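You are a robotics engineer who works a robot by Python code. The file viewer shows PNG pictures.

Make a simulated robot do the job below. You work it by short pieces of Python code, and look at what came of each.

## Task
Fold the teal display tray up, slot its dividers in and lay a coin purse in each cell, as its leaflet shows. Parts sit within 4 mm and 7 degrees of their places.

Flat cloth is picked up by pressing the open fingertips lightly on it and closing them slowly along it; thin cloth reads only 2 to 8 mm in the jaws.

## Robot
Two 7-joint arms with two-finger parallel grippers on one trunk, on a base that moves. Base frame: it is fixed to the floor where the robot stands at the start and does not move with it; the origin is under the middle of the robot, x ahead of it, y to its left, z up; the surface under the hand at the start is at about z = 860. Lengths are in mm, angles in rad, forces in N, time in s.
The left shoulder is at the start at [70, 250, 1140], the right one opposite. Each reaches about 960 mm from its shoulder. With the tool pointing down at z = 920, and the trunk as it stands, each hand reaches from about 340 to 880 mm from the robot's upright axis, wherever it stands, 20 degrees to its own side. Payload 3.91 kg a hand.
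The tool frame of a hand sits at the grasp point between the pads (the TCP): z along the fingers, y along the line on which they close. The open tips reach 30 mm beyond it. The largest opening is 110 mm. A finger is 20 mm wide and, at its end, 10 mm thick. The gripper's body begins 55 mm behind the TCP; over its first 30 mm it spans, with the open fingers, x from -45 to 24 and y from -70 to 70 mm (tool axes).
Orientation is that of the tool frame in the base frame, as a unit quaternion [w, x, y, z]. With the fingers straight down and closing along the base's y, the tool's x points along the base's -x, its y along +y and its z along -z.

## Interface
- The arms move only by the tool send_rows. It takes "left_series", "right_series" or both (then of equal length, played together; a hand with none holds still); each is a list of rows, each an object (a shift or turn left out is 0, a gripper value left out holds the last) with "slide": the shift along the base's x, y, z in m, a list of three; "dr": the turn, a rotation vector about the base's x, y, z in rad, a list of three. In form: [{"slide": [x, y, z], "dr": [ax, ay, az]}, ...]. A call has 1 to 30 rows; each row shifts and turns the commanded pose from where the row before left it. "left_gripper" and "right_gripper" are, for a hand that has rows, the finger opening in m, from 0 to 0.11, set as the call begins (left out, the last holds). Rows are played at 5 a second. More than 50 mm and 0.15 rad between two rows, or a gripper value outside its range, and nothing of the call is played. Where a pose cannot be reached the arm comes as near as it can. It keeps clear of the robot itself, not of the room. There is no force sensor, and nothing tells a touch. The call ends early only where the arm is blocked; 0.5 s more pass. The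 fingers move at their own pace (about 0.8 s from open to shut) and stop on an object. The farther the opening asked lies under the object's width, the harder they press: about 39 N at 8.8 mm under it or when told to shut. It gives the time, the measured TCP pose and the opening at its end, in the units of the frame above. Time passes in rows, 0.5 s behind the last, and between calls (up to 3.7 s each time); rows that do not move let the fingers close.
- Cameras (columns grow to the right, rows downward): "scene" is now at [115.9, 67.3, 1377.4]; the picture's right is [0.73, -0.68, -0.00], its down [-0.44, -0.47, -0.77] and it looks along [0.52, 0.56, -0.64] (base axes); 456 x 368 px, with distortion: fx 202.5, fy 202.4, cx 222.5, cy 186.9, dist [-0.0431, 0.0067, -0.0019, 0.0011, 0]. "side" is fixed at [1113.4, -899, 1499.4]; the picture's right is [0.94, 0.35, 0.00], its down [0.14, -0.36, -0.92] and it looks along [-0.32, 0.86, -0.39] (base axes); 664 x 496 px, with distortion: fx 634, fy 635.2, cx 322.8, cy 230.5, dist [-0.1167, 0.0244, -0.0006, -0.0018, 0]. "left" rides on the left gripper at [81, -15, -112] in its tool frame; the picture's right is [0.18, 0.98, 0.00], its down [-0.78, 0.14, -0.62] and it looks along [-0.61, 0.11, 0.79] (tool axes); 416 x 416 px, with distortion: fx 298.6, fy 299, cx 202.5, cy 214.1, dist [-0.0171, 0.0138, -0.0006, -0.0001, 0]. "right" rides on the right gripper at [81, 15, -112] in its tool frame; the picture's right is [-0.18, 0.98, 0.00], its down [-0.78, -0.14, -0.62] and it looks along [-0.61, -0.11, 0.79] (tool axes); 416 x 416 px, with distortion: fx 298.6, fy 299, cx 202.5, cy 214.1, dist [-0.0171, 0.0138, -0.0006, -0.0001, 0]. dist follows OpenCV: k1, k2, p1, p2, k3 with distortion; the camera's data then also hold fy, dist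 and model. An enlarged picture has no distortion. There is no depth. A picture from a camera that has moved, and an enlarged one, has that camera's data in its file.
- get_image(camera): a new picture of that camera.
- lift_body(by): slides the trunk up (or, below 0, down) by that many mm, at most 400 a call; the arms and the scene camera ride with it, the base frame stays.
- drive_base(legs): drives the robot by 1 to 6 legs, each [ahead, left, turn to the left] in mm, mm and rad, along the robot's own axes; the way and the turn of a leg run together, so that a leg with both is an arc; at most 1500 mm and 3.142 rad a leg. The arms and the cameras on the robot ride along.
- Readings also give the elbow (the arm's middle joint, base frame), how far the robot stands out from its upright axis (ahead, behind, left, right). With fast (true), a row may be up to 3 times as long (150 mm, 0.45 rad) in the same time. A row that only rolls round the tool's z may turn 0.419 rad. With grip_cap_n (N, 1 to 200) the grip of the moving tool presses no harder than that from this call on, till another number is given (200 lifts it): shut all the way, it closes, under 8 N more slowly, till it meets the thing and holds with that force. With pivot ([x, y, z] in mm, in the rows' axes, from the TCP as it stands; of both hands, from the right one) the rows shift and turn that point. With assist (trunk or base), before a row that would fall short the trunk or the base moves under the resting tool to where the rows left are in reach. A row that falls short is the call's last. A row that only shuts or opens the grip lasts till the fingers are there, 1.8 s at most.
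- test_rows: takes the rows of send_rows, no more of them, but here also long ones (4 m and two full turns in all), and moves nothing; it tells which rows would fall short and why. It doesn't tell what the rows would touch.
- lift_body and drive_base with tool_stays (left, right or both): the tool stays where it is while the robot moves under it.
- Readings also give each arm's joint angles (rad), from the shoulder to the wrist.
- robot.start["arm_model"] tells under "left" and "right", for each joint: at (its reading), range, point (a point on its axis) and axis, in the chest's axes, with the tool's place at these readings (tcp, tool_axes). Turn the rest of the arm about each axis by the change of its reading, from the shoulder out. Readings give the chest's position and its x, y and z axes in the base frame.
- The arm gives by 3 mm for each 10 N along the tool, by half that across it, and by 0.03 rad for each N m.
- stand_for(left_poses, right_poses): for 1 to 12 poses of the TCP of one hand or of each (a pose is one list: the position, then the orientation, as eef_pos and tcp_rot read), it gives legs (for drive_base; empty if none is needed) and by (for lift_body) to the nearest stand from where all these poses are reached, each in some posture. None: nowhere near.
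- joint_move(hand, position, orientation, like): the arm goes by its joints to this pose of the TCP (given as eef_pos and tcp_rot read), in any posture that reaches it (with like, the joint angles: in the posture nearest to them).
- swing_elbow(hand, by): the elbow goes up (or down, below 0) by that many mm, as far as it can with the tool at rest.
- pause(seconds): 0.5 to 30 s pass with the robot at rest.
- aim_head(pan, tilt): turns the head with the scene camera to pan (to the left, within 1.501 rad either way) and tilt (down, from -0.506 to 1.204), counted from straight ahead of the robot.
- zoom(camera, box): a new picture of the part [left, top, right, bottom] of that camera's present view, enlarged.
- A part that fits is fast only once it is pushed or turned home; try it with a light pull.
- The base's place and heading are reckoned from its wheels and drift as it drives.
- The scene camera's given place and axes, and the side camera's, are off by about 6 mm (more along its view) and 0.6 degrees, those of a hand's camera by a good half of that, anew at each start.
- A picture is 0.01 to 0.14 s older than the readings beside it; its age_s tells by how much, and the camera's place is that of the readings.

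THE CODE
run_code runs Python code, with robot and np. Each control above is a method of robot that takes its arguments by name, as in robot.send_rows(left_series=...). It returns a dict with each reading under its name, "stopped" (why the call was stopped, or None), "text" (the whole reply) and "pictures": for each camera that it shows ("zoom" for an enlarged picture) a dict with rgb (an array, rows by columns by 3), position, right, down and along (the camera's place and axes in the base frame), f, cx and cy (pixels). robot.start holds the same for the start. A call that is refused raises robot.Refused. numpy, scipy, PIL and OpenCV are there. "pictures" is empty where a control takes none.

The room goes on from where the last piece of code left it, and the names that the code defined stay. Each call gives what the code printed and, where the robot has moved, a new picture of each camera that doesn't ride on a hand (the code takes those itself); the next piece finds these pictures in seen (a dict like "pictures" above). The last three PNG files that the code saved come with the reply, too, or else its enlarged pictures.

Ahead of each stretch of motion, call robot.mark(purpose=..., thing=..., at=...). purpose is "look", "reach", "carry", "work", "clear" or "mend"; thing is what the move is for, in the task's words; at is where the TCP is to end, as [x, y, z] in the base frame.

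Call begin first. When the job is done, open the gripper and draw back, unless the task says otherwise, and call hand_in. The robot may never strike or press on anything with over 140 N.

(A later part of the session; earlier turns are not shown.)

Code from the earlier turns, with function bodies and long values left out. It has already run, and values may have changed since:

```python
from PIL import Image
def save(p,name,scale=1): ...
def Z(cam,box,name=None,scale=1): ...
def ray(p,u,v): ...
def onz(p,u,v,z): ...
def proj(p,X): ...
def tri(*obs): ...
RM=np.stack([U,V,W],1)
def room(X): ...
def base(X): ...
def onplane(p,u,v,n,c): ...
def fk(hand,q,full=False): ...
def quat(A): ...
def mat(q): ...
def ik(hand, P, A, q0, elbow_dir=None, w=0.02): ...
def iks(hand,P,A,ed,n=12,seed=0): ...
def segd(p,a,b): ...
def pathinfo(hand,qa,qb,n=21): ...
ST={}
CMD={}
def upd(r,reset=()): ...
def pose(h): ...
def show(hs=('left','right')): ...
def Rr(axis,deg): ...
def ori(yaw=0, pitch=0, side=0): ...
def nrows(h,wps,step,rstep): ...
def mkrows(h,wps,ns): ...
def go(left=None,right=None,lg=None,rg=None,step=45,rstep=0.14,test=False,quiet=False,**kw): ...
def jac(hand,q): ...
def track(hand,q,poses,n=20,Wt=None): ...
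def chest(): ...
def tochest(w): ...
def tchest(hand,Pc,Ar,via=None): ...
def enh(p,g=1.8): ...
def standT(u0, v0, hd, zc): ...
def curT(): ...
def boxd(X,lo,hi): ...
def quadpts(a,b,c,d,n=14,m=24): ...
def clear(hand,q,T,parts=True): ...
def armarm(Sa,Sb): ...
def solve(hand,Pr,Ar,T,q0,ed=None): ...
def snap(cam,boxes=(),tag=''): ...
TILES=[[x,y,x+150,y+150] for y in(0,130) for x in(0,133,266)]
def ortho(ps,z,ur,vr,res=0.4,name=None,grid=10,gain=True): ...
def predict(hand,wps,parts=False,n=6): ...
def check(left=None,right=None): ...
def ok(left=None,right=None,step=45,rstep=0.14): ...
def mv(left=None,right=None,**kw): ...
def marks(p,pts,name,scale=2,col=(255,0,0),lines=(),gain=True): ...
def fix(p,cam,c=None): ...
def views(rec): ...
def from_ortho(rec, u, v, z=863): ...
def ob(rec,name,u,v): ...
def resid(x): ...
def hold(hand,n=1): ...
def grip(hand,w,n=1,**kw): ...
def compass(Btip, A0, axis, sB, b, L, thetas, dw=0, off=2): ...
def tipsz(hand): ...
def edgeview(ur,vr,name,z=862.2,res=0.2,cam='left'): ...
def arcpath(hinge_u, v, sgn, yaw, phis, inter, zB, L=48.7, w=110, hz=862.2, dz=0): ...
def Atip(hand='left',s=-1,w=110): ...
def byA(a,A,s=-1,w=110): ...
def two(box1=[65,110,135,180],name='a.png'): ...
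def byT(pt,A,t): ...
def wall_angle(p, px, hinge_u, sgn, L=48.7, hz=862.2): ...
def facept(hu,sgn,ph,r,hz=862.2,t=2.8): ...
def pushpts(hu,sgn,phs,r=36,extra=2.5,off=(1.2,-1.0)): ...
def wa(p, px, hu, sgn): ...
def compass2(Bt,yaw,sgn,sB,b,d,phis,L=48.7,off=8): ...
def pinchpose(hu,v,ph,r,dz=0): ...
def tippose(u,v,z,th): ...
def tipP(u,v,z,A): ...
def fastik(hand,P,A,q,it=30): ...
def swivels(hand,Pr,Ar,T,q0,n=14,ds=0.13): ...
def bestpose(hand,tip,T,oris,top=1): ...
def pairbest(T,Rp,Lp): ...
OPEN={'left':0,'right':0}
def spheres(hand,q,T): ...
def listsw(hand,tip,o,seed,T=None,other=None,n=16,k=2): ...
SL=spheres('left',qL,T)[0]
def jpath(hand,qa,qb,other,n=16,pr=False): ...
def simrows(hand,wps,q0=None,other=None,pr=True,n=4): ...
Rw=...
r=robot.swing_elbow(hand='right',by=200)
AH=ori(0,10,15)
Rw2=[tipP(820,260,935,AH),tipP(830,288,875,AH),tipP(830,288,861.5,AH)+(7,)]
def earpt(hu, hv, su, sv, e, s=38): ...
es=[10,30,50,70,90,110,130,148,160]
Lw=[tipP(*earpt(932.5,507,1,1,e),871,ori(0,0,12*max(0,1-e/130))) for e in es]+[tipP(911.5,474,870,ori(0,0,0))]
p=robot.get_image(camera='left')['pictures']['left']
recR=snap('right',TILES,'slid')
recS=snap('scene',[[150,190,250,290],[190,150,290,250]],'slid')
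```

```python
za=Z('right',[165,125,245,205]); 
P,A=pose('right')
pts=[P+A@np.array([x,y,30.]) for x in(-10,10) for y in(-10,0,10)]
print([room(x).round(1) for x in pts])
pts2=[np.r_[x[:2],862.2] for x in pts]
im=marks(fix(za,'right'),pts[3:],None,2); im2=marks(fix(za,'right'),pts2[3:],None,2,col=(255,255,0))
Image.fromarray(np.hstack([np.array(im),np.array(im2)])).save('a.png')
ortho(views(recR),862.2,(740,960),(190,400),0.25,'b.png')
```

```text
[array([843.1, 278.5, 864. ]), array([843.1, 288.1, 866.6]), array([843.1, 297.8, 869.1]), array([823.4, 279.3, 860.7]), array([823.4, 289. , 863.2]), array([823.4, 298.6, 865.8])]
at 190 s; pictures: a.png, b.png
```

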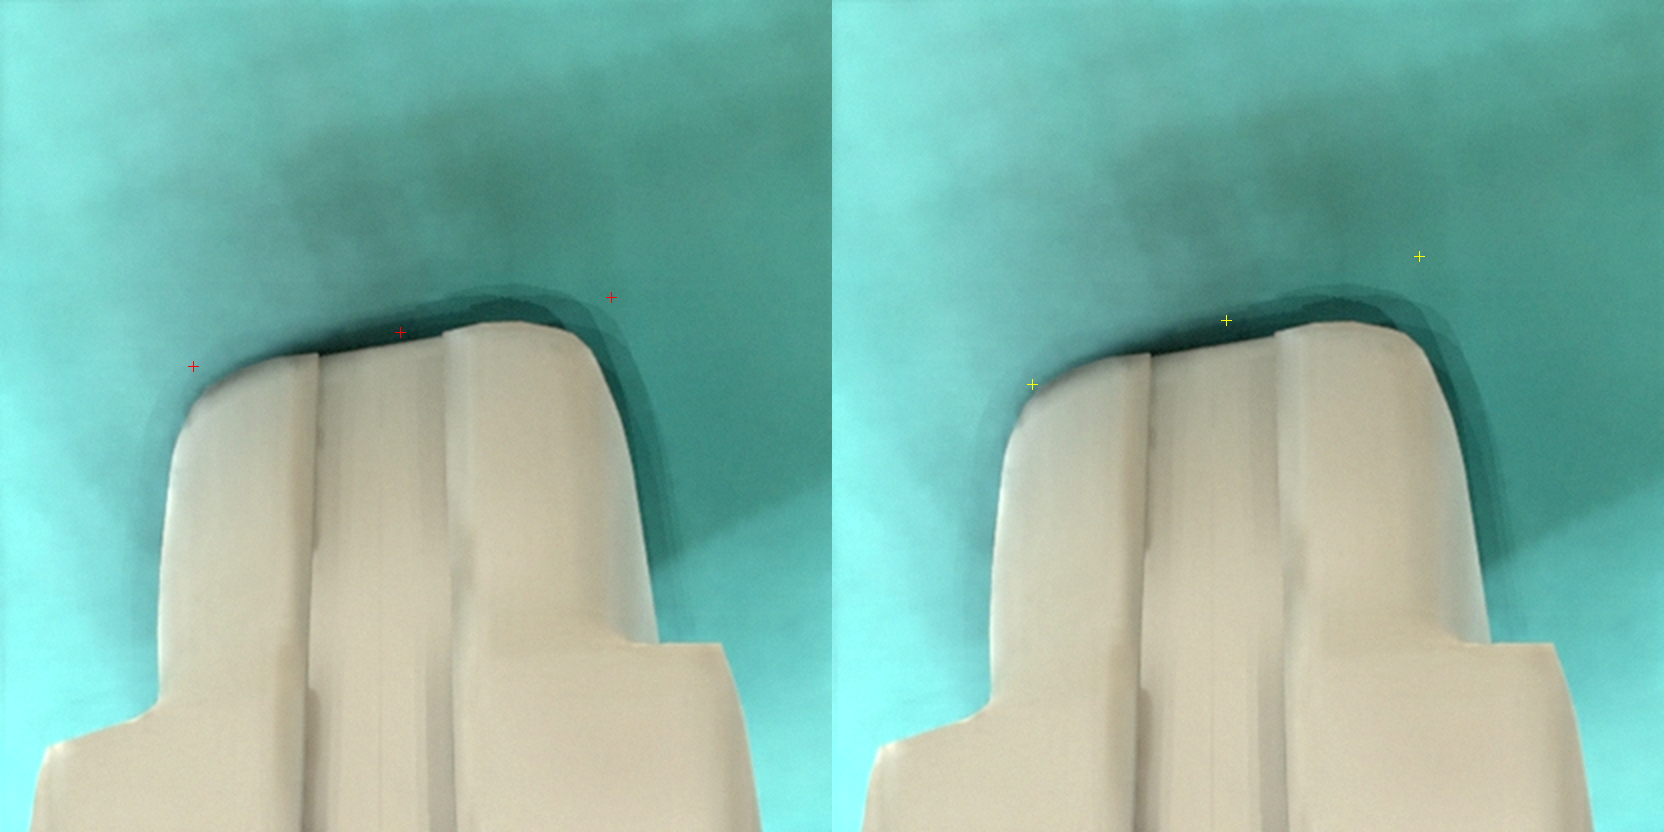

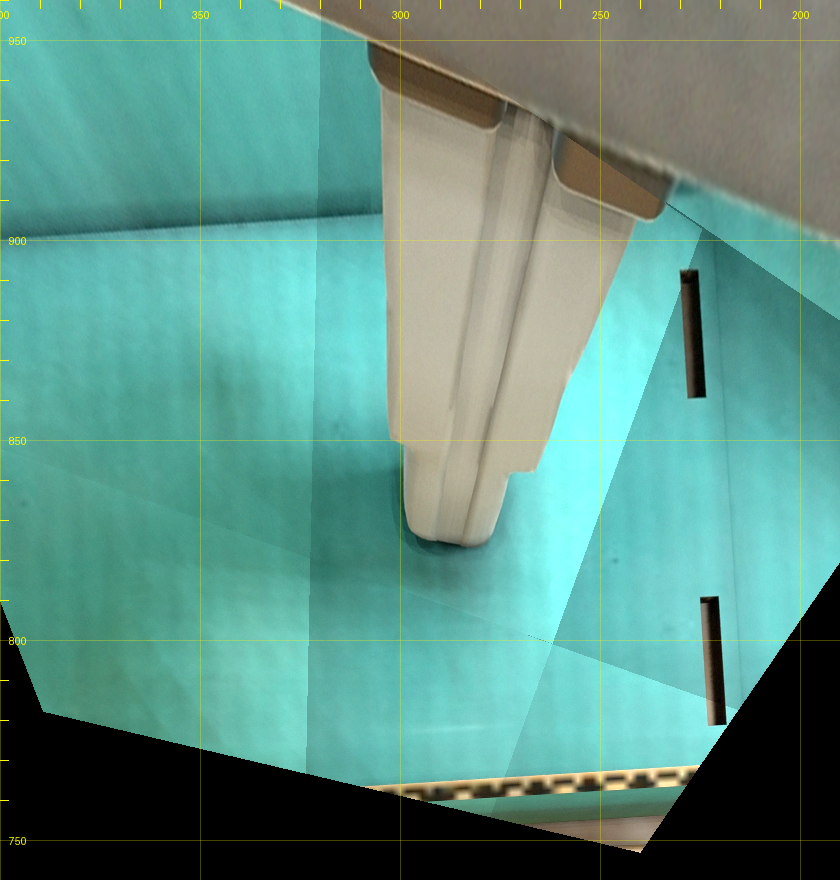

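```python
OPEN['right']=24
AP=ori(93.6,4,10)
Rw=[tipP(830,288,885,AH),tipP(805,292,920,ori(35,8,12)),tipP(760,296,924,ori(85,5,10)),tipP(751,296,915,AP),tipP(752,297,893,AP)+(12,)]
Lw=[tipP(925,480,874,ori(0,0,0)),tipP(950,515,873,ori(0,0,6)),tipP(968,545,872,ori(0,0,12))]
check(left=Lw,right=Rw)
robot.mark(purpose='mend',thing='near long wall of the teal tray, to hold it',at=list(base(Rw[-1][0])))
mv(left=Lw,right=Rw[:4],rg=24)
recR=snap('right',TILES,'nearpinch'); save(enh(recR['full']),'r.png',2)
a=ortho(views(recR),909.5,(700,820),(220,380),0.2,'b.png')
```

```text
left q_end [ 1.43 -0.11  2.    0.86  1.18  1.04  2.63] {'side': 22}
right q_end [ 1.51 -0.19 -2.04  1.23  1.66 -0.94 -0.35] {'leaf': 28}
arm-arm 11
left tcp [967.5 538.8 900.9] err [-0.5  0.1 -0.4] rot [ 0.1 -0.2  0.1] open 0.0 elbow [ 677.  316. 1244.] q [ 1.44 -0.13  2.    0.9   1.2   1.02  2.61]
right tcp [750.5 292.3 943.7] err [ 1.6  1.5 -0.8] rot [-0.3  0.1  0.2] open 23.9 elbow [ 619.  -62. 1288.] q [ 1.55 -0.17 -2.02  1.28  1.66 -0.96 -0.33]
t 193.7 chest [ 192.  165. 1302.] stopped None
at 194 s; pictures: scene, side, r.png, b.png
```

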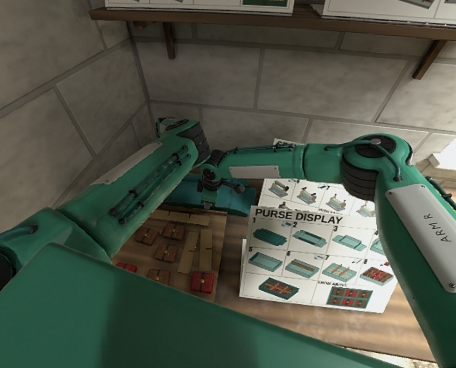

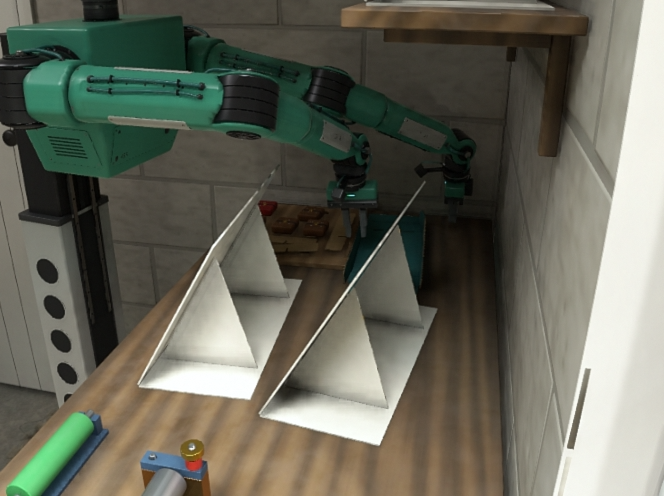

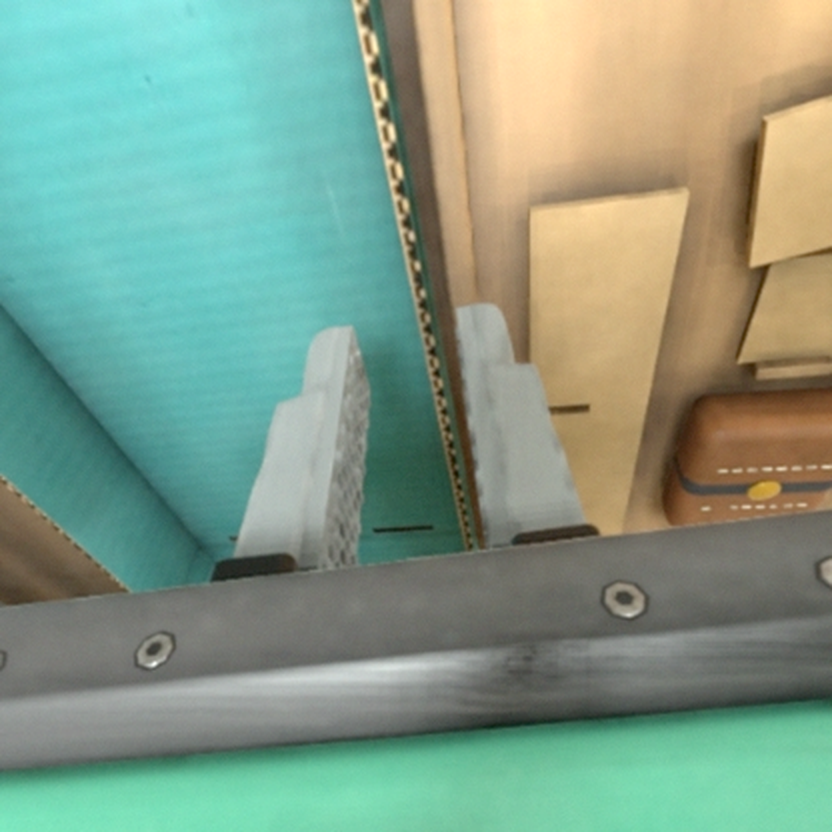

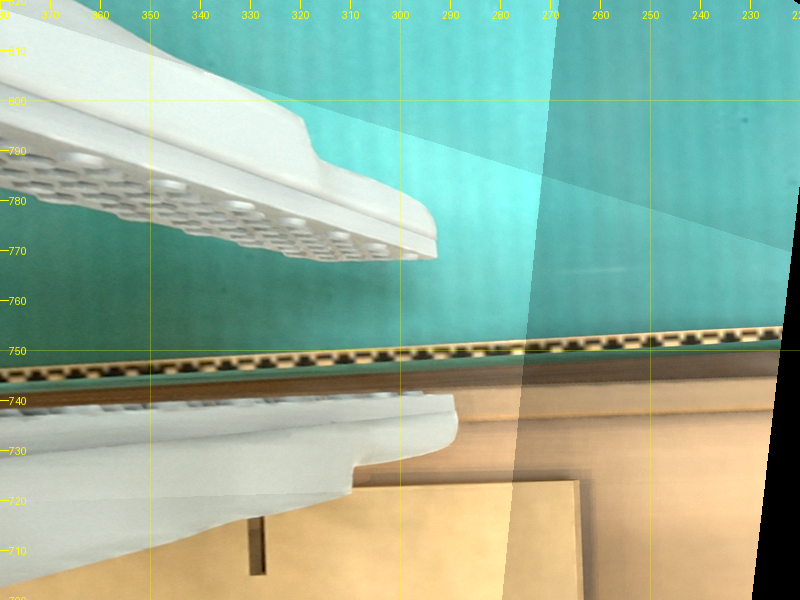

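```python
T=curT(); qL=np.array(ST['left_joint angles']); qR=np.array(ST['right_joint angles'])
AP=ori(93.2,4,10); AP0=ori(90,4,15)
for tgt in (tipP(779,324,893,ori(90,4,10)),tipP(779,324,893,ori(90,4,20))):
    q=simrows('right',[tipP(749,297,893,AP),tgt],pr=False); SR=spheres('right',q,T)[0]; print(q.round(2),clear('right',q,T,False)[0])
    P,A=CMD['left']; rs=swivels('left',room(P),RM.T@A,T,qL,8,0.15)
    for x in sorted(rs,key=lambda x:x[1][2])[8::2]:
        out=[]
        for tip,o in (((968,545,872),(0,0,12)),((916,468,872),(0,0,0)),((765,540,890),(0,0,12)),((803,468,872),(0,0,0))):
            qq=simrows('left',[tipP(*tip,ori(*o))],x[1],pr=False); out.append((round(armarm(spheres('left',qq,T)[0],SR)),qq[1].round(2),qq[2].round(2)))
        print('  ',x[1].round(2),x[2][3,:3].round(),out)
```

```text
[ 1.46 -0.27 -2.01  1.04  1.69 -0.98 -0.39] {'side': 261.7601433320192, 'back': 240.50543112405626, 'shelf': 162.72189618117932, 'leaf': 31.341438705836012, 'chest': 103.32128303609994, 'head': 166.26428954756375}
   [ 1.43 -0.11  1.99  0.86  1.19  1.04  2.63] [ 678.  323. 1236.] [(13, np.float64(-0.11), np.float64(1.99)), (6, np.float64(-0.25), np.float64(2.16)), (26, np.float64(-0.39), np.float64(2.21)), (6, np.float64(-0.37), np.float64(2.28))]
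   [ 1.49 -0.07  2.18  0.86  0.99  0.96  2.68] [ 684.  336. 1260.] [(31, np.float64(-0.07), np.float64(2.18)), (29, np.float64(-0.17), np.float64(2.36)), (55, np.float64(-0.24), np.float64(2.46)), (33, np.float64(-0.23), np.float64(2.51))]
   [ 1.55 -0.02  2.35  0.86  0.78  0.9   2.74] [ 688.  353. 1281.] [(50, np.float64(-0.02), np.float64(2.35)), (52, np.float64(-0.08), np.float64(2.55)), (76, np.float64(-0.09), np.float64(2.63)), (43, np.float64(-0.07), np.float64(2.71))]
   [1.6  0.03 2.52 0.86 0.56 0.85 2.82] [ 691.  372. 1297.] [(68, np.float64(0.03), np.float64(2.52)), (67, np.float64(0.01), np.float64(2.71)), (84, np.float64(0.0), np.float64(2.73)), (43, np.float64(0.05), np.float64(2.84))]
   [1.64 0.09 2.68 0.86 0.34 0.81 2.92] [ 692.  394. 1310.] [(84, np.float64(0.09), np.float64(2.68)), (68, np.float64(0.09), np.float64(2.86)), (89, np.float64(0.06), np.float64(2.79)), (43, np.float64(0.13), np.float64(2.93))]
[ 1.43 -0.17 -1.96  1.13  1.68 -0.83 -0.42] {'side': 278.26608878521506, 'back': 240.50551537417323, 'shelf': 168.37066985851772, 'leaf': 23.488530893089703, 'chest': 110.898134479106, 'head': 171.88937025262442}
   [ 1.43 -0.11  1.99  0.86  1.19  1.04  2.63] [ 678.  323. 1236.] [(48, np.float64(-0.11), np.float64(1.99)), (38, np.float64(-0.25), np.float64(2.16)), (59, np.float64(-0.39), np.float64(2.21)), (40, np.float64(-0.37), np.float64(2.28))]
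   [ 1.49 -0.07  2.18  0.86  0.99  0.96  2.68] [ 684.  336. 1260.] [(65, np.float64(-0.07), np.float64(2.18)), (62, np.float64(-0.17), np.float64(2.36)), (89, np.float64(-0.24), np.float64(2.46)), (60, np.float64(-0.23), np.float64(2.51))]
   [ 1.55 -0.02  2.35  0.86  0.78  0.9   2.74] [ 688.  353. 1281.] [(84, np.float64(-0.02), np.float64(2.35)), (81, np.float64(-0.08), np.float64(2.55)), (107, np.float64(-0.09), np.float64(2.63)), (60, np.float64(-0.07), np.float64(2.71))]
   [1.6  0.03 2.52 0.86 0.56 0.85 2.82] [ 691.  372. 1297.] [(102, np.float64(0.03), np.float64(2.52)), (81, np.float64(0.01), np.float64(2.71)), (107, np.float64(0.0), np.float64(2.73)), (60, np.float64(0.05), np.float64(2.84))]
   [1.64 0.09 2.68 0.86 0.34 0.81 2.92] [ 692.  394. 1310.] [(119, np.float64(0.09), np.float64(2.68)), (81, np.float64(0.09), np.float64(2.86)), (107, np.float64(0.06), np.float64(2.79)), (60, np.float64(0.13), np.float64(2.93))]
at 194 s; pictures: none, as the robot has not moved
```

```python
r=robot.swing_elbow(hand='right',by=35); upd(r); show(('right',))
AP=ori(93.2,4,20); AP0=ori(90,4,20)
Rw=[tipP(749,296,894,AP)+(12,)]
check(right=Rw); mv(right=Rw)
grip('right',0)
OPEN['right']=2
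Rw=[tipP(762,301,894,ori(91.5,4,20)),tipP(779,324,894,AP0)+(15,)]
check(right=Rw)
robot.mark(purpose='mend',thing='teal tray, back to its place',at=list(base(Rw[-1][0])))
mv(right=Rw)
recL=snap('left',TILES,'leftend'); save(enh(recL['full']),'l.png',2)
a=ortho(views(recL),862.2,(850,990),(440,630),0.25); b=ortho(views(recL),909.5,(850,990),(440,630),0.25)
Image.fromarray(np.hstack([a,b])).save('b.png')
zd=Z('side',[340,150,470,290],'d.png',1.2)
```

```text
right tcp [750.7 292.  943.7] err [ 1.8  1.2 -0.8] rot [-0.3  0.1  0. ] open 23.9 elbow [ 619.  -43. 1322.] q [ 1.65 -0.23 -2.15  1.28  1.82 -0.85 -0.35]
t 194.7 chest [ 193.  165. 1302.] stopped None
right q_end [ 1.57 -0.14 -2.14  1.32  1.78 -0.67 -0.37] {'leaf': 30}
arm-arm 16
right tcp [748.1 286.1 924.5] err [1.2 0.3 2.4] rot [-0.1  0.2 -0.1] open 23.8 elbow [ 622.  -82. 1287.] q [ 1.55 -0.12 -2.1   1.33  1.72 -0.71 -0.35]
t 195.5 chest [ 191.  165. 1302.] stopped None
right tcp [747.6 286.1 923.7] err [0.7 0.3 1.6] rot [-0.1  0.1  0.2] open 2.0 elbow [ 622.  -87. 1286.] q [ 1.55 -0.12 -2.09  1.33  1.72 -0.71 -0.35]
t 196.0 chest [ 191.  166. 1302.] stopped None
right q_end [ 1.49 -0.19 -2.05  1.13  1.79 -0.77 -0.44] {'leaf': 29}
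arm-arm 48
right tcp [777.6 313.2 923.6] err [ 0.7 -0.6  1.5] rot [-0.3  0.   0.1] open 2.0 elbow [ 620.  -52. 1267.] q [ 1.5  -0.19 -2.04  1.15  1.78 -0.78 -0.42]
t 197.1 chest [ 191.  165. 1302.] stopped None
at 197 s; pictures: scene, side, l.png, b.png, d.png
```

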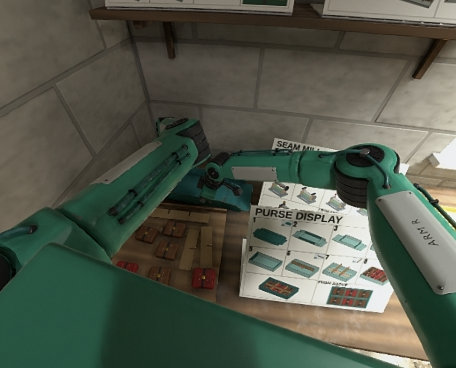

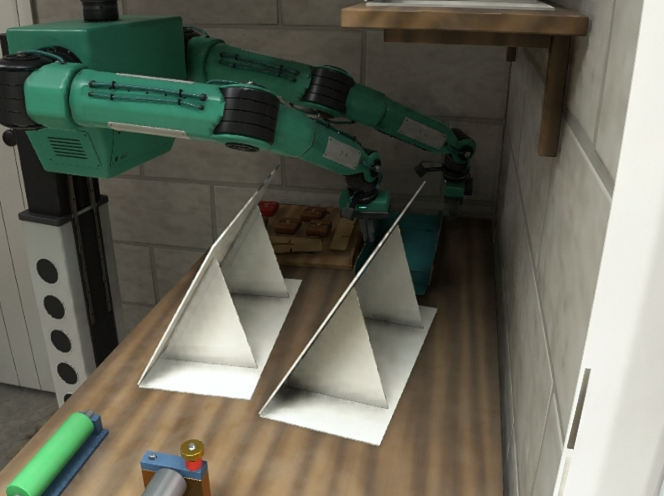

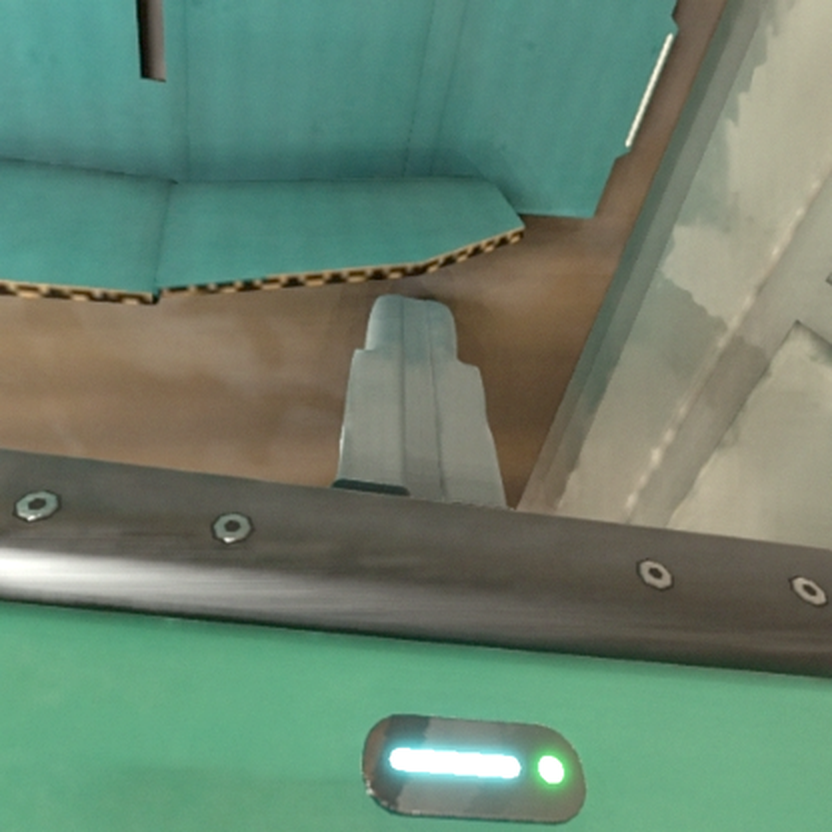

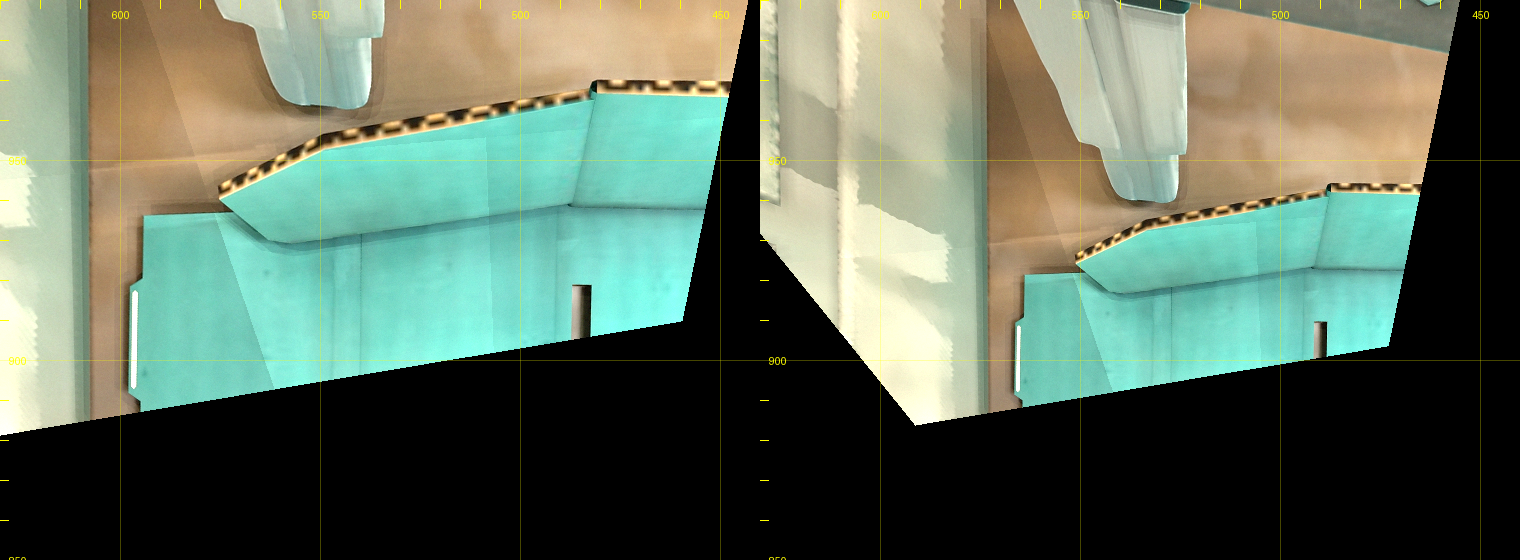

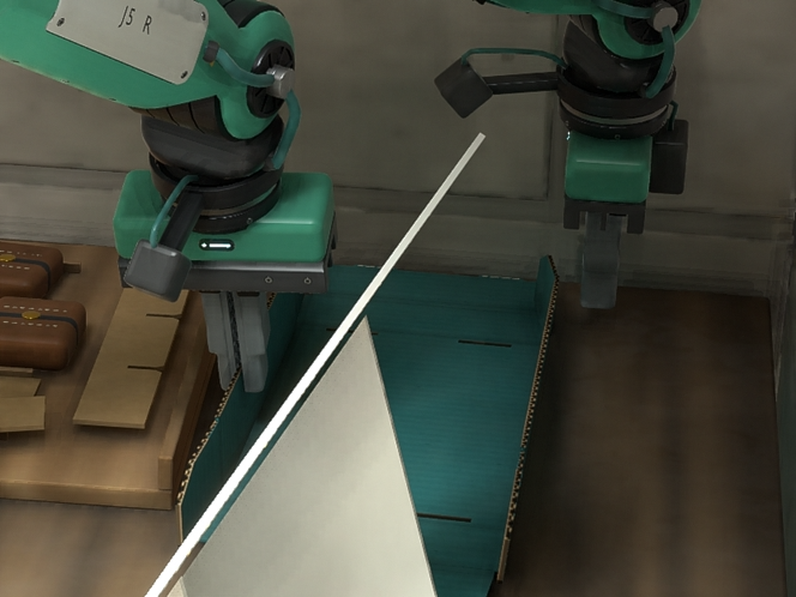

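```python
HU,HV=940.5,488
Lw=[tipP(*earpt(HU,HV,1,1,e,48),873,ori(0,0,12*max(0,1-e/100))) for e in (12,25,38,50)]
robot.mark(purpose='work',thing='far left ear of the teal tray',at=list(base(tipP(919,446,871,ori(0))[0])))
mv(left=Lw); show(('right',))
recL=snap('left',TILES,'ear50'); save(enh(recL['full']),'l.png',2)
a=ortho(views(recL),862.2,(850,990),(440,630),0.25); b=ortho(views(recL),909.5,(850,990),(440,630),0.25)
Image.fromarray(np.hstack([a,b])).save('b.png')
zd=Z('side',[340,150,470,290],'d.png',1.2)
```

```text
left tcp [915.3 528.5 903.8] err [1.1 0.3 1. ] rot [-0.  -0.1  0.1] open 0.0 elbow [ 671.  287. 1278.] q [ 1.53 -0.2   2.1   1.19  1.31  0.98  2.37]
t 198.3 chest [ 191.  166. 1302.] stopped None
right tcp [777.5 314.6 924.3] err [0.6 0.8 2.2] rot [-0.2  0.1  0.7] open 2.0 elbow [ 619.  -55. 1264.] q [ 1.49 -0.19 -2.04  1.15  1.78 -0.78 -0.43]
t 198.3 chest [ 191.  166. 1302.] stopped None
at 198 s; pictures: scene, side, l.png, b.png, d.png
```

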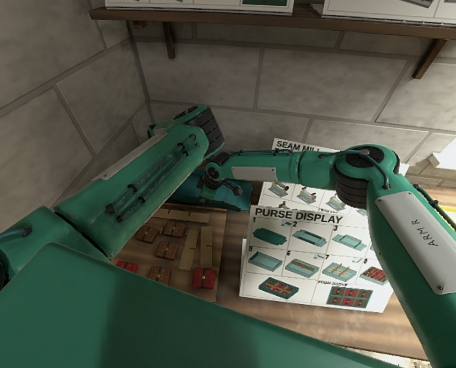

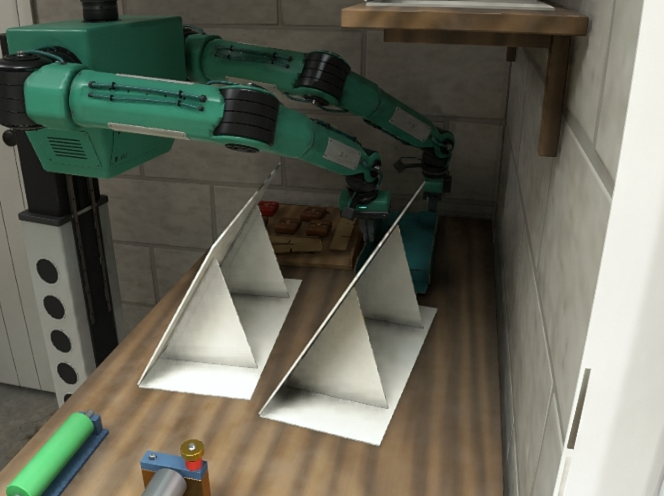

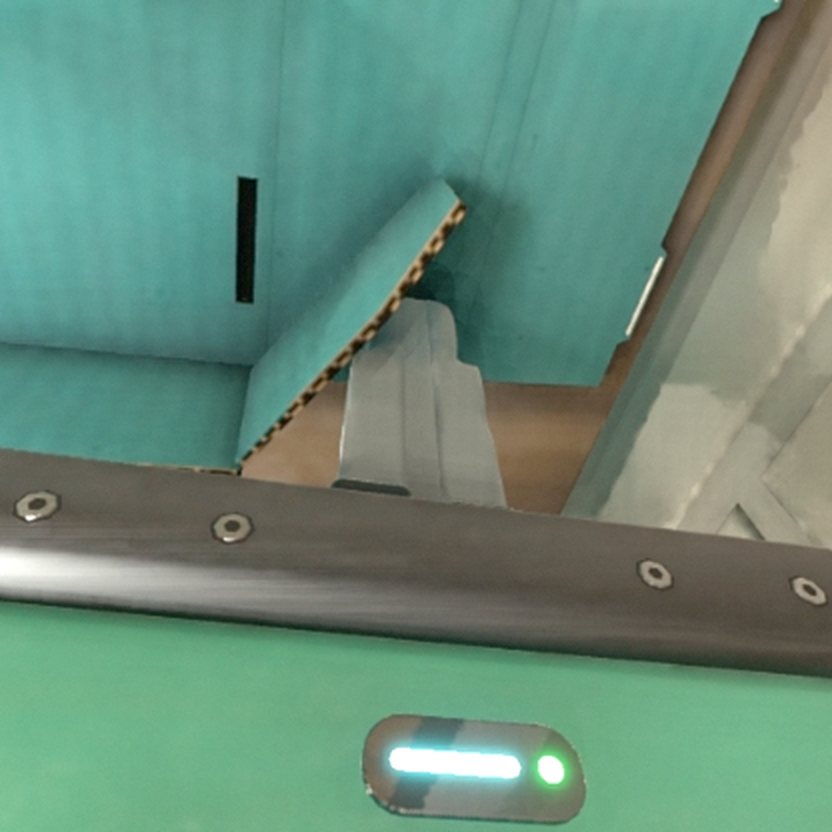

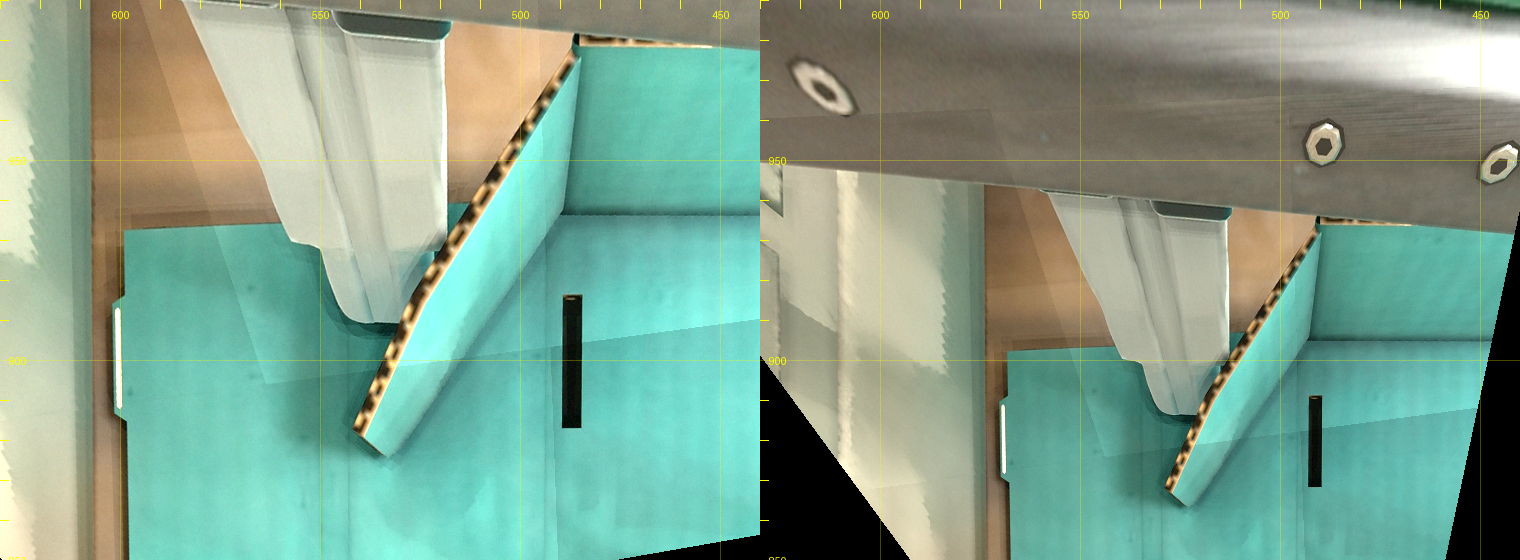

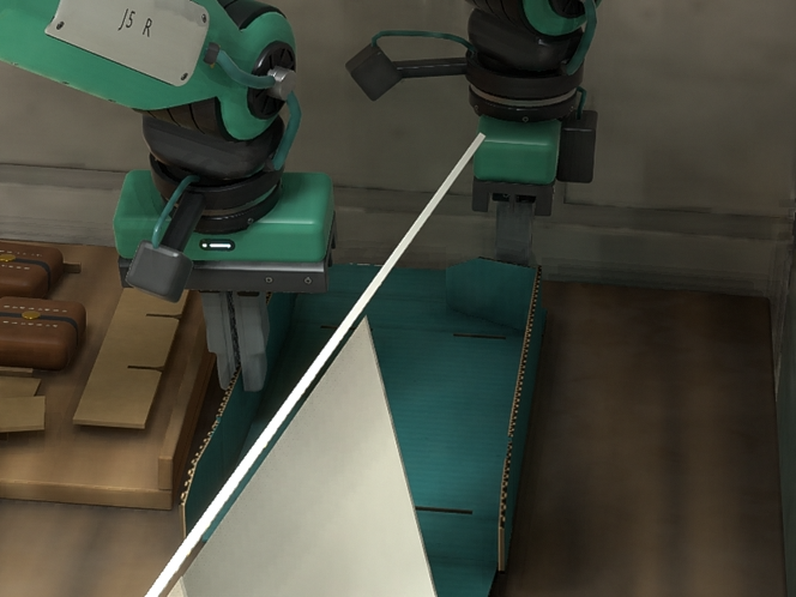

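```python
Lw=[tipP(*earpt(HU,HV,1,1,e,48),874,ori(0,0,12*max(0,1-e/100))) for e in (68,86,104,122,140,155)]+[tipP(917,445,872,ori(0))]
check(left=Lw)
mv(left=Lw); show(('right',))
recL=snap('left',TILES,'ear165'); save(enh(recL['full']),'l.png',2)
zd=Z('side',[340,150,470,290],'d.png',1.5)
```

```text
left q_end [ 1.55 -0.28  2.16  1.18  1.34  1.01  2.44] {'side': 26}
arm-arm 22
left tcp [916.1 447.3 903.5] err [-0.9  2.3  1.5] rot [ 0.1 -0.4  0.2] open 0.0 elbow [ 660.  253. 1289.] q [ 1.56 -0.29  2.17  1.2   1.35  1.    2.43]
t 200.8 chest [ 192.  165. 1307.] stopped None
right tcp [779.6 315.1 923. ] err [2.7 1.4 0.9] rot [-0.2  0.1 -0.1] open 2.0 elbow [ 613.  -51. 1264.] q [ 1.48 -0.19 -2.04  1.14  1.77 -0.78 -0.42]
t 200.8 chest [ 192.  165. 1307.] stopped None
at 201 s; pictures: scene, side, l.png, d.png
```

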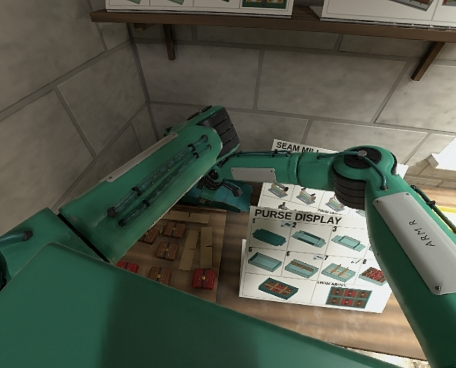

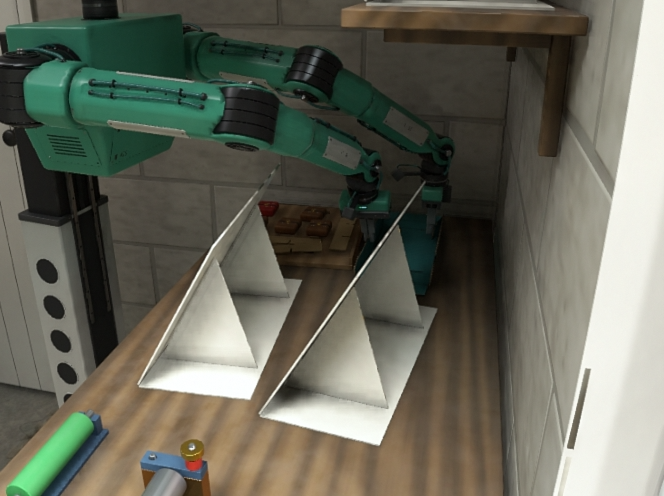

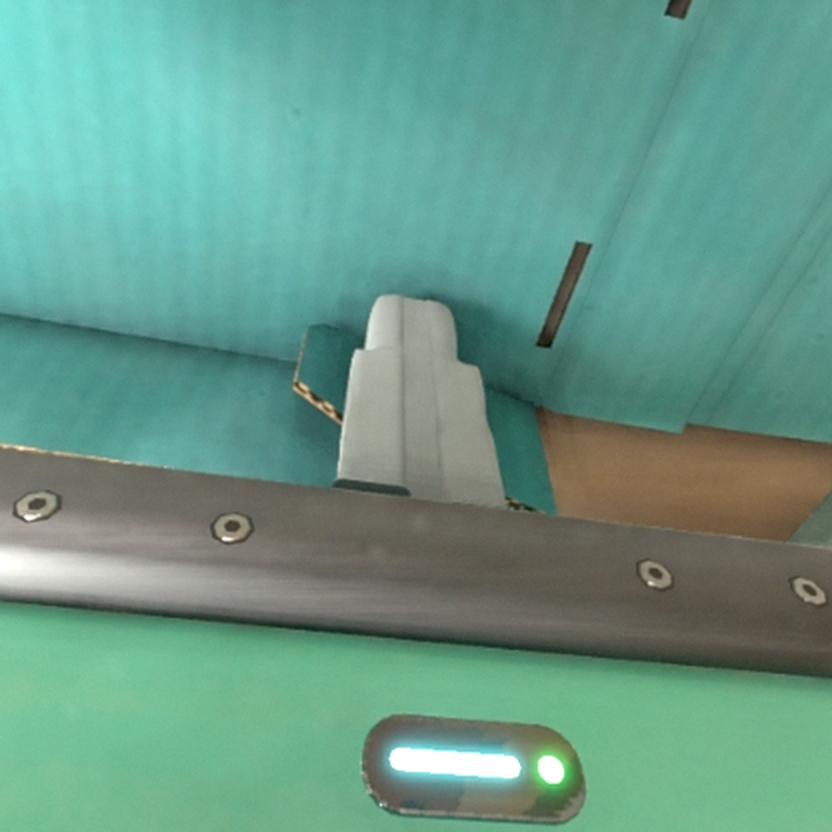

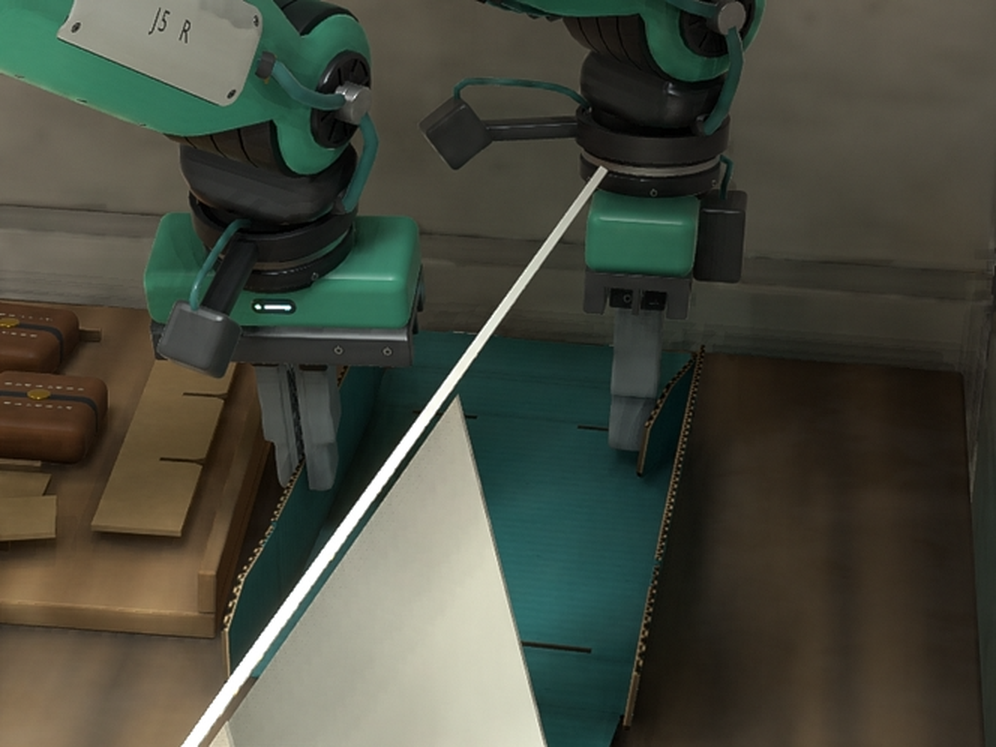

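```python
r=robot.pause(seconds=3); upd(r)
Lw=[tipP(900,456,885,ori(0)),tipP(880,484,920,ori(0,0,4)),tipP(780,530,922,ori(0,0,11)),tipP(760,536,912,ori(0,0,12)),tipP(760,537,874,ori(0,0,12))]
HU=785.5
Lw2=[tipP(*earpt(HU,HV,-1,1,e,48),874,ori(0,0,12*max(0,1-e/100))) for e in (5,25,45,65,85,104,122,140,155)]+[tipP(809,445,872,ori(0))]
check(left=Lw+Lw2)
robot.mark(purpose='reach',thing='near left ear of the teal tray',at=list(base(Lw[-1][0])))
mv(left=Lw[:3])
recL=snap('left',TILES,'nearear'); save(enh(recL['full']),'l.png',2)
b=ortho(views(recL),909.5,(720,960),(440,600),0.3,'b.png')
zd=Z('side',[340,150,470,290],'d.png',1.5)
```

```text
left q_end [ 1.65 -0.4   2.28  1.61  1.51  0.89  2.12] {'side': 23}
arm-arm 21
left tcp [778.7 524.5 953.2] err [-1.3  0.2  1.8] rot [-0.2 -0.4 -0.1] open 0.0 elbow [ 636.  208. 1340.] q [ 1.72 -0.41  2.19  1.78  1.45  0.82  2.02]
t 205.5 chest [ 192.  166. 1296.] stopped None
at 205 s; pictures: scene, side, l.png, b.png, d.png
```

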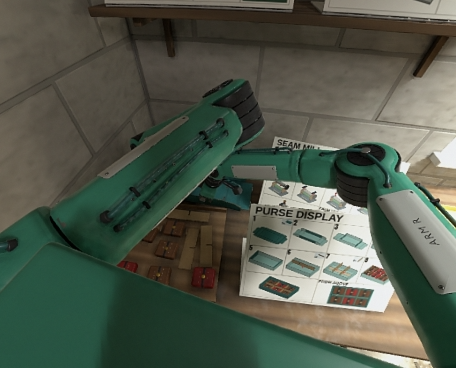

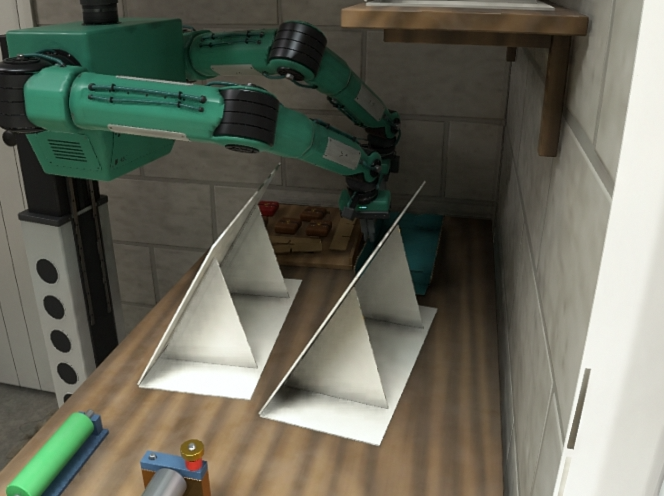

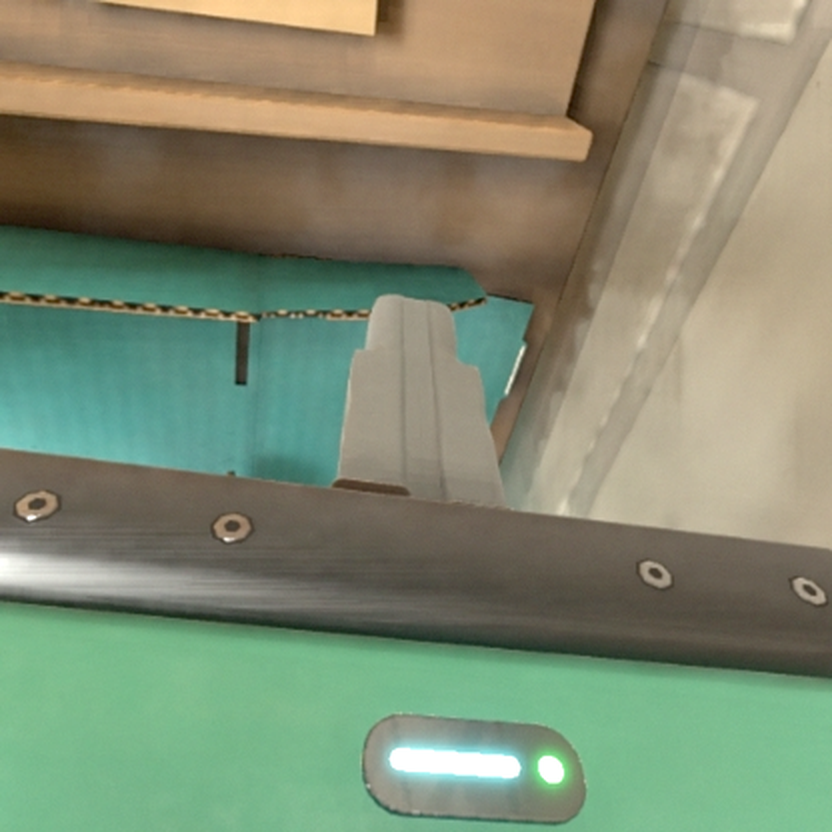

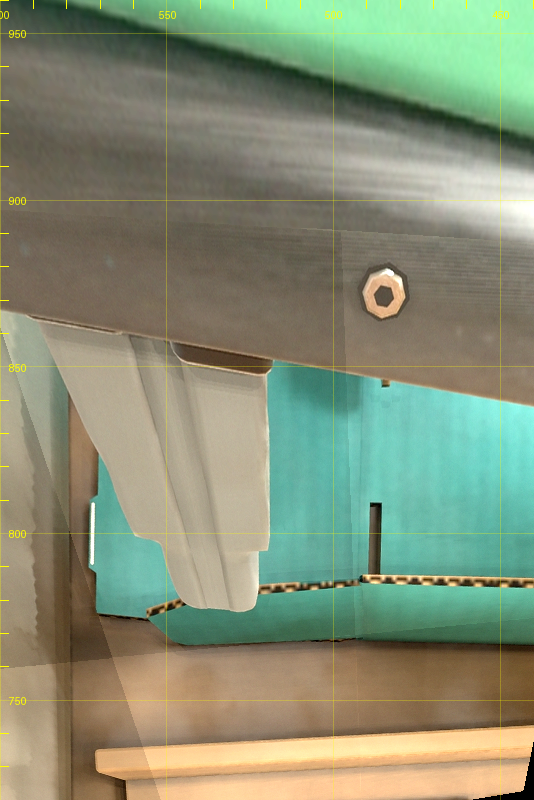

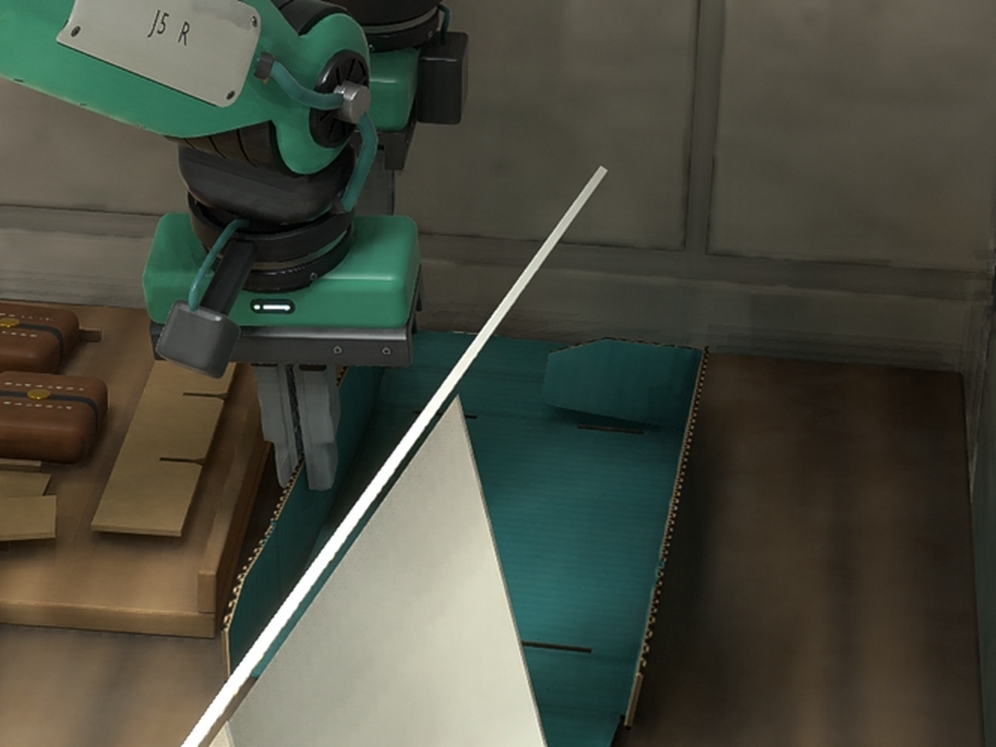

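```python
HU,HV=788.5,491
Lw=[tipP(763,538,914,ori(0,0,12)),tipP(763,539,876,ori(0,0,12))]
Lw2=[tipP(*earpt(HU,HV,-1,1,e,48),873,ori(0,0,12*max(0,1-e/100))) for e in (8,27,46,65,85,104,122,140,155)]+[tipP(812.5,447,871,ori(0))]
check(left=Lw+Lw2)
robot.mark(purpose='work',thing='near left ear of the teal tray',at=list(base(Lw2[-1][0])))
mv(left=Lw+Lw2); show(('right',))
recL=snap('left',TILES,'nearear'); save(enh(recL['full']),'l.png',2)
b=ortho(views(recL),909.5,(720,900),(400,560),0.25,'b.png')
zd=Z('side',[340,150,470,290],'d.png',1.5)
```

```text
left q_end [ 1.67 -0.4   2.29  1.61  1.48  0.89  2.13] {'side': 20}
arm-arm 22
left tcp [811.8 447.8 902.6] err [-0.7  0.8  1.6] rot [0.1 0.1 0.1] open 0.0 elbow [ 639.  212. 1325.] q [ 1.68 -0.4   2.29  1.63  1.49  0.89  2.12]
t 208.3 chest [ 192.  166. 1300.] stopped None
right tcp [779.8 315.2 922.9] err [2.9 1.4 0.8] rot [-0.2 -0.2 -0. ] open 2.0 elbow [ 616.  -53. 1260.] q [ 1.5  -0.19 -2.04  1.15  1.77 -0.78 -0.41]
t 208.3 chest [ 192.  166. 1300.] stopped None
at 208 s; pictures: scene, side, l.png, b.png, d.png
```

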